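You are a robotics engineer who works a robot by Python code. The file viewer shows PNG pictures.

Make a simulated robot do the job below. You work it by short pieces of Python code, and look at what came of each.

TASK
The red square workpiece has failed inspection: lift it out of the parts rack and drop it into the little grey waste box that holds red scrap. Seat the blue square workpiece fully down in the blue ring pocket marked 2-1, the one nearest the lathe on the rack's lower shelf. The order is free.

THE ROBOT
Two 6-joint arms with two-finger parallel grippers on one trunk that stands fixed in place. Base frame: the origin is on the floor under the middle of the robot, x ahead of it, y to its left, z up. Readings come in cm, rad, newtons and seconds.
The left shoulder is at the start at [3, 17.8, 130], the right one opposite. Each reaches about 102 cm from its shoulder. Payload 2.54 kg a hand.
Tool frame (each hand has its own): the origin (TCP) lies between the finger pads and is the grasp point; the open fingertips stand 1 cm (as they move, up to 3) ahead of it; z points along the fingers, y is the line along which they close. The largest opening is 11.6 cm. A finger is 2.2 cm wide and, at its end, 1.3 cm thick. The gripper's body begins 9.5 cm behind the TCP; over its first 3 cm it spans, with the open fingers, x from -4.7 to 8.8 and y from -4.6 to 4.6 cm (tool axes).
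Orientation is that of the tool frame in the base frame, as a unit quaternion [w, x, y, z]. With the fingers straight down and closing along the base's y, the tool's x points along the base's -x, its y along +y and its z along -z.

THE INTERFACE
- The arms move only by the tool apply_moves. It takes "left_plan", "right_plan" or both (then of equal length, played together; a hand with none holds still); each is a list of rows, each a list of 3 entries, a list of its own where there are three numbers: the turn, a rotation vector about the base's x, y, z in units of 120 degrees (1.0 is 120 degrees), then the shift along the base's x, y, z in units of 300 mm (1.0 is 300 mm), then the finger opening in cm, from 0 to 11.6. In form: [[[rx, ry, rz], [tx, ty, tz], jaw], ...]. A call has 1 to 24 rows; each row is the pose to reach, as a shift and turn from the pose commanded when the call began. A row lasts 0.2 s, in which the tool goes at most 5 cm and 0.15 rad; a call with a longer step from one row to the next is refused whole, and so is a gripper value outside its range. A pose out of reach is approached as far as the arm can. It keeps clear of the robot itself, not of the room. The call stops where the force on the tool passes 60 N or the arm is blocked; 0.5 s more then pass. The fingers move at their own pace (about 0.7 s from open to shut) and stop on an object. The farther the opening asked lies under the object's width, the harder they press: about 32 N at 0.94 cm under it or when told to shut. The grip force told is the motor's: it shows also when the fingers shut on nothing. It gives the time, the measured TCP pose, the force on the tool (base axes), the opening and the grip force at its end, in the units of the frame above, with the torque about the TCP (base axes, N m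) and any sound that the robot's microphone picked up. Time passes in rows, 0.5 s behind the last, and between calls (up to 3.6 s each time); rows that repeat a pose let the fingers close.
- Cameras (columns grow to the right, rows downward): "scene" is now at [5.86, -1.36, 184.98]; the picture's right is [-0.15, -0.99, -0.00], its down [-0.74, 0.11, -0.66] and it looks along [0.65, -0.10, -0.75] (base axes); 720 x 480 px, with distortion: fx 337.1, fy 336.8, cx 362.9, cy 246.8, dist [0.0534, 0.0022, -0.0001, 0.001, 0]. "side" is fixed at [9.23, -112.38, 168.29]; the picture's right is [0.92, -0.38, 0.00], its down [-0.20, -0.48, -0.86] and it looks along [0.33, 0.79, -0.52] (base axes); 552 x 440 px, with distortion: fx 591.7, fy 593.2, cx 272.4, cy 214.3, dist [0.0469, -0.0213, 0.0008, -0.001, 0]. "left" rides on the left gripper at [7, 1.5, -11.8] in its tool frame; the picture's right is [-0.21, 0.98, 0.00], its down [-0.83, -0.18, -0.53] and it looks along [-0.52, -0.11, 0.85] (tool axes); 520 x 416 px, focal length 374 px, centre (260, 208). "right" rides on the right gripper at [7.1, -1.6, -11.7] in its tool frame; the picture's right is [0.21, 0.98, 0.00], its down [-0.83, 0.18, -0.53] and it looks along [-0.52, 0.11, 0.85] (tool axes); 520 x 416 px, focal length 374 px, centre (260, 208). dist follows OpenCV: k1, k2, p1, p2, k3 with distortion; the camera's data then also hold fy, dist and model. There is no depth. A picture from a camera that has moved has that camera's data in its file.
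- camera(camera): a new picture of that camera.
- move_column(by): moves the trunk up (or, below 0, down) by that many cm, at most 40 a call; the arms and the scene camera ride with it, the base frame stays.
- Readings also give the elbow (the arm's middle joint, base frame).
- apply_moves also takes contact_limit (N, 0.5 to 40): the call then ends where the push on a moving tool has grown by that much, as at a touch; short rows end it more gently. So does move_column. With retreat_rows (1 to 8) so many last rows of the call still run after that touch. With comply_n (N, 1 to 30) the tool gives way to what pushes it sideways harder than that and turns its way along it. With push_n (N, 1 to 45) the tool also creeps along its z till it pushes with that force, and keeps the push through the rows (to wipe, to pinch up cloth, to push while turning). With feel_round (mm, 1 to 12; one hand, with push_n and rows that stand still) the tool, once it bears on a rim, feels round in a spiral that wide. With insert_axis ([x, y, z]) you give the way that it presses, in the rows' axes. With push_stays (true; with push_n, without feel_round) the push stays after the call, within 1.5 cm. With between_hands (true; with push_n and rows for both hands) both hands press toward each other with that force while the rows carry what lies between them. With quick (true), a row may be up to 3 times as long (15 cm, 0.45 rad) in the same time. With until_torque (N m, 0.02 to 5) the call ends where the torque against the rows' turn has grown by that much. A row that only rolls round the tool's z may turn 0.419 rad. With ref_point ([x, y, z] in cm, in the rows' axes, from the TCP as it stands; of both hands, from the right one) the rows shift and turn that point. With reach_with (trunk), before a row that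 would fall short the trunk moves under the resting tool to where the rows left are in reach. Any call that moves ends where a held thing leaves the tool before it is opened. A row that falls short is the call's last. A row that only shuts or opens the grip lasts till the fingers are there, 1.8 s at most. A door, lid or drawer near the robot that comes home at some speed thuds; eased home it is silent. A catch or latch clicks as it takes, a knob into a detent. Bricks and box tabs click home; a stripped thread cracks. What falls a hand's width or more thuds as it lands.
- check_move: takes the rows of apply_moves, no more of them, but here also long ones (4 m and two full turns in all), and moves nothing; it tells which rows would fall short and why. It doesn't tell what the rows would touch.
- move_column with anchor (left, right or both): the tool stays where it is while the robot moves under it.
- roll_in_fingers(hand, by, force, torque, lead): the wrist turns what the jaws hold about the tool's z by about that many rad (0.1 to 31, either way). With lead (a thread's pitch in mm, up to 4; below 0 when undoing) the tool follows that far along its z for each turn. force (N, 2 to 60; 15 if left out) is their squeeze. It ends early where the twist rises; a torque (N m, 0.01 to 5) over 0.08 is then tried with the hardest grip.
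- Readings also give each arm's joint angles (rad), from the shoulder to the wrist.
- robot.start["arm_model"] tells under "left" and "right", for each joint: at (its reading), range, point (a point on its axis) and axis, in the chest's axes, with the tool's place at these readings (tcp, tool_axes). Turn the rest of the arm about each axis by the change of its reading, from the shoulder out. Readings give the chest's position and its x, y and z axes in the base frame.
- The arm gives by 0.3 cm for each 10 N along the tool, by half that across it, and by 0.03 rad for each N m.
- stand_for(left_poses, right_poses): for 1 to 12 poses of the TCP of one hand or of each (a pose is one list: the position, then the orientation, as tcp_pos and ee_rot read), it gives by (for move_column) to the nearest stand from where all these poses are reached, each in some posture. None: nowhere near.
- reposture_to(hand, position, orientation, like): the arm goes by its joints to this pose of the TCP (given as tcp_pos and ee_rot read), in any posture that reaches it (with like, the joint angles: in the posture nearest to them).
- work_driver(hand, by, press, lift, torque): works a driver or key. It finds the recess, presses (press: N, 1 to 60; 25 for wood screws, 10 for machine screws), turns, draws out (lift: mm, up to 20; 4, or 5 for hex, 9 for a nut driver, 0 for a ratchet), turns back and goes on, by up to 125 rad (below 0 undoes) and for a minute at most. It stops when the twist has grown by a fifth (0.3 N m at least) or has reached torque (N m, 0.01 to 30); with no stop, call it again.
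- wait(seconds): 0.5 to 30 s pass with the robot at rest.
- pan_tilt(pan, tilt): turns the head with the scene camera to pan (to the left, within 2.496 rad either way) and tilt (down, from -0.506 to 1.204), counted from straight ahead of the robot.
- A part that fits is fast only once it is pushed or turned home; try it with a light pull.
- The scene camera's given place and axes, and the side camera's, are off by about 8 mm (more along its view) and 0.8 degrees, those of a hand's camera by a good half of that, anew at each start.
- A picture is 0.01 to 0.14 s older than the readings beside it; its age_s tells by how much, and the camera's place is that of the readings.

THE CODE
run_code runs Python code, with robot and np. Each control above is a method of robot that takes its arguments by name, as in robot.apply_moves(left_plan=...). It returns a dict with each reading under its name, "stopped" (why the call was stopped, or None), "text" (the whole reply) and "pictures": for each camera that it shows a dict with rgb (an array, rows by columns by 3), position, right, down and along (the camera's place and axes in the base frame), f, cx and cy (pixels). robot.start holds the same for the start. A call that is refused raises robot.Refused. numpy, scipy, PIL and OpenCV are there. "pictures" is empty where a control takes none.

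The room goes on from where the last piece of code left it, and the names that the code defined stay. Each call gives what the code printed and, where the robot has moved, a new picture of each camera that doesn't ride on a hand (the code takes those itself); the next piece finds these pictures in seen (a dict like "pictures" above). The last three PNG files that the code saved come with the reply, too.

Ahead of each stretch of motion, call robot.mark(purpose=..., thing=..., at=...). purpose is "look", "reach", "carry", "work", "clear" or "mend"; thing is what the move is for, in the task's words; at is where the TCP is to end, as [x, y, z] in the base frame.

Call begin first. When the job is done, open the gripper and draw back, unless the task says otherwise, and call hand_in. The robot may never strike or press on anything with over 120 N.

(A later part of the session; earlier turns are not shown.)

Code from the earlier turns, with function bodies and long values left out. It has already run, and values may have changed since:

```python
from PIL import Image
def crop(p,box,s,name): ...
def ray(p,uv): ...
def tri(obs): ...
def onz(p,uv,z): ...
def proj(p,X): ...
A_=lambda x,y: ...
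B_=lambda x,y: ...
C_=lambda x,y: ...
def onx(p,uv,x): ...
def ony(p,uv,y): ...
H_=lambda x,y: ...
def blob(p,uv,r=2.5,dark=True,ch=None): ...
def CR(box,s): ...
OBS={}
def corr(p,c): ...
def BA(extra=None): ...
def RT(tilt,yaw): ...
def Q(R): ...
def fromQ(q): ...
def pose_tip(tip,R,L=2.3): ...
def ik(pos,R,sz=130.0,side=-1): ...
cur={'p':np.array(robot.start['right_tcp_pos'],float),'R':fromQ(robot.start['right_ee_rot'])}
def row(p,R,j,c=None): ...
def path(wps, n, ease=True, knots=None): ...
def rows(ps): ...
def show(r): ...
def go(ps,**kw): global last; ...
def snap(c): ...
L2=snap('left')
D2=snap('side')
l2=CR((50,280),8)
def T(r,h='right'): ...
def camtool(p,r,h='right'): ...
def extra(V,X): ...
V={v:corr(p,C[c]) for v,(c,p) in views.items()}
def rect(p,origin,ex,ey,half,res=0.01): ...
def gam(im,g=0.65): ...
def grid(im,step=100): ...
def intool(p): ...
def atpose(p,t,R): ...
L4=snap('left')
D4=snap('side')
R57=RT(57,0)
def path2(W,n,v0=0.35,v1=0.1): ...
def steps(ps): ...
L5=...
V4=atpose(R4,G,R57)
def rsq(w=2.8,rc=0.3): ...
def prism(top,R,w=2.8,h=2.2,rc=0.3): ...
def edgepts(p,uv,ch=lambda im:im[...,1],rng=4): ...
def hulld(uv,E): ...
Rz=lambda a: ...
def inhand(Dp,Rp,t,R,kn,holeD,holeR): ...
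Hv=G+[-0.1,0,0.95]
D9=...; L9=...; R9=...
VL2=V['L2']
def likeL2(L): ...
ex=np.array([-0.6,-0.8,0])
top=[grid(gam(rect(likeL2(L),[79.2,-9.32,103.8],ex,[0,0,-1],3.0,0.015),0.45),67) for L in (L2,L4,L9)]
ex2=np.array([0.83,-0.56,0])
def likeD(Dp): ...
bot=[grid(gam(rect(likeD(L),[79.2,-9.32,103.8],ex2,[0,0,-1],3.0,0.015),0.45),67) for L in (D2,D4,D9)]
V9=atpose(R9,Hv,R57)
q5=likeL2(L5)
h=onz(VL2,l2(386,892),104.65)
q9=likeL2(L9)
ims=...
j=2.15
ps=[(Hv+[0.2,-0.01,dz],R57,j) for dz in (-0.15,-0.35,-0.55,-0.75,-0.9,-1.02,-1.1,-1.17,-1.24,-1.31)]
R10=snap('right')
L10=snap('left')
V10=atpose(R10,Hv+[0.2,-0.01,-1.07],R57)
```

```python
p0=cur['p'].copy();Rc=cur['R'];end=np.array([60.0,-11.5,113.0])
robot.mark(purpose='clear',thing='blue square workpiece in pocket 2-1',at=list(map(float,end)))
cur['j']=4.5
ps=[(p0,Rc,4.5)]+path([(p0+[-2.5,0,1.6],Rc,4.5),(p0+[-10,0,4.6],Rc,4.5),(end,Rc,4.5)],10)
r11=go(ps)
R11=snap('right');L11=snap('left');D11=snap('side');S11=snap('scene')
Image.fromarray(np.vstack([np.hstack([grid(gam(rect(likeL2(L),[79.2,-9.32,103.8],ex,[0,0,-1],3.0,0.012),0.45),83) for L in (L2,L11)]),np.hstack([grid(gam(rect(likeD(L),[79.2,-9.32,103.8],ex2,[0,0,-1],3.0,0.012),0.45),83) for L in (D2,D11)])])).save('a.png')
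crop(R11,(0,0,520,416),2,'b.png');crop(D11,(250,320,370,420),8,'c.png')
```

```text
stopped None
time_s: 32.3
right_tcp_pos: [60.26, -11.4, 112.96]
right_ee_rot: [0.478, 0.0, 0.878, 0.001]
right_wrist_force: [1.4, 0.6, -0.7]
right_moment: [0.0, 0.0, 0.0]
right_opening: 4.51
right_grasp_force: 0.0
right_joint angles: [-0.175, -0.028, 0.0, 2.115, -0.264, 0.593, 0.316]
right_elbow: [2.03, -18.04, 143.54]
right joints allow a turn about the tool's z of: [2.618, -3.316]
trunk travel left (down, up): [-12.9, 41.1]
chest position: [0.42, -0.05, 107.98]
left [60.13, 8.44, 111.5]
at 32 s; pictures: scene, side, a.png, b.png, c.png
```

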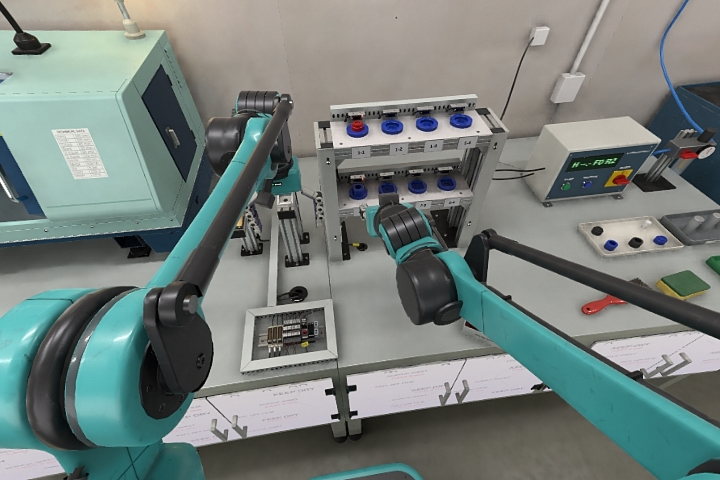

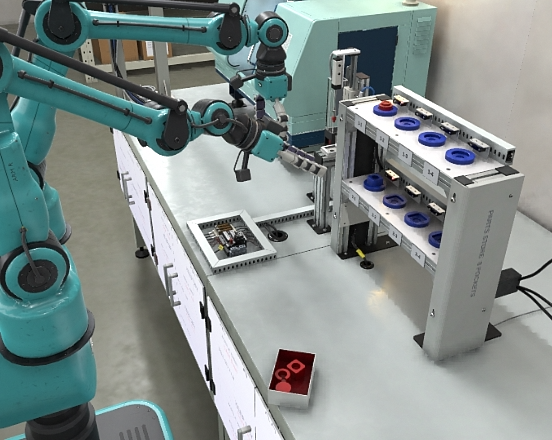

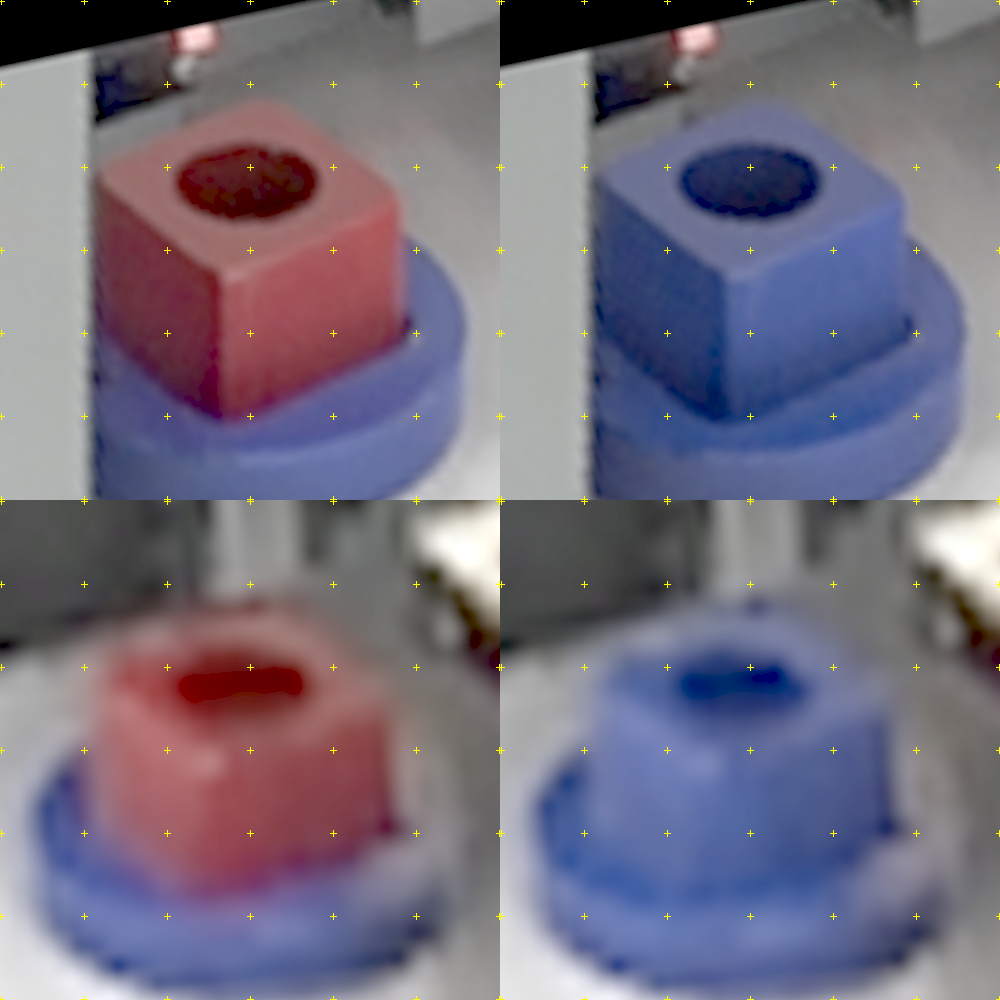

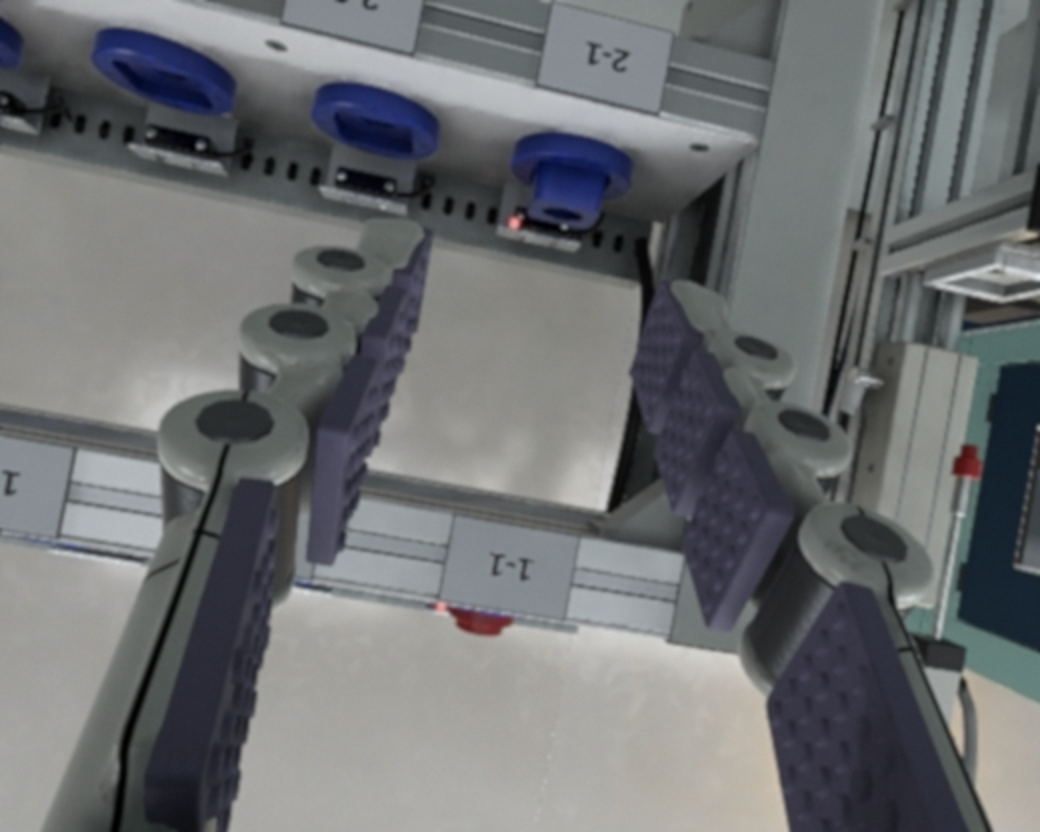

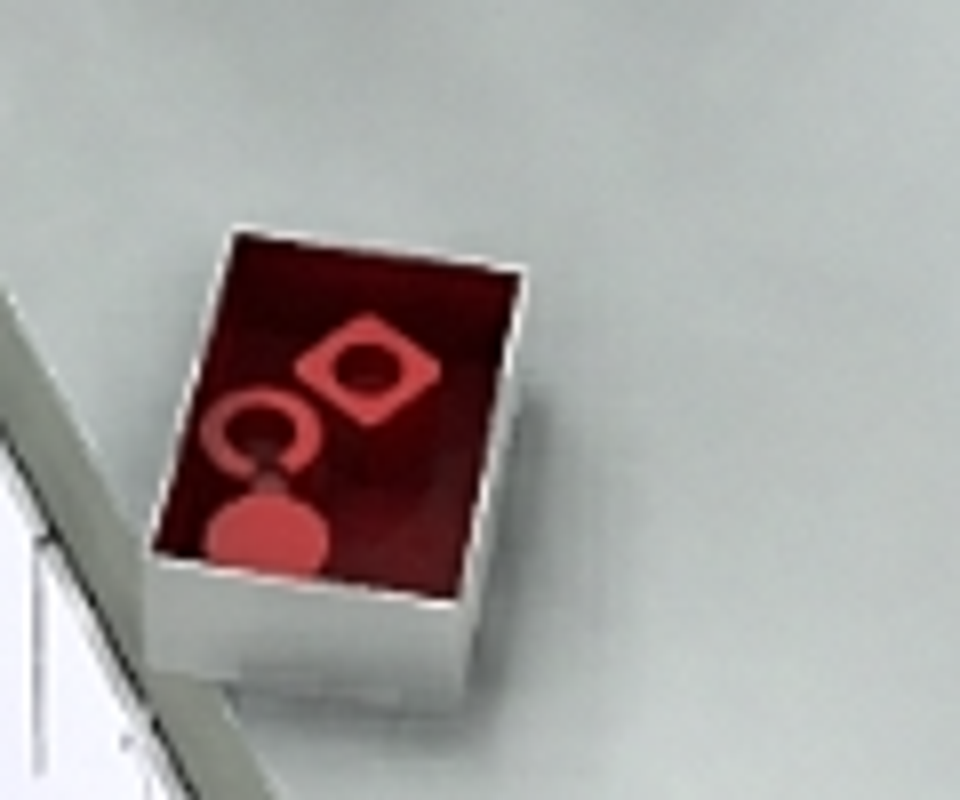

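Request:
hand_in()

```text
Handed in.
```

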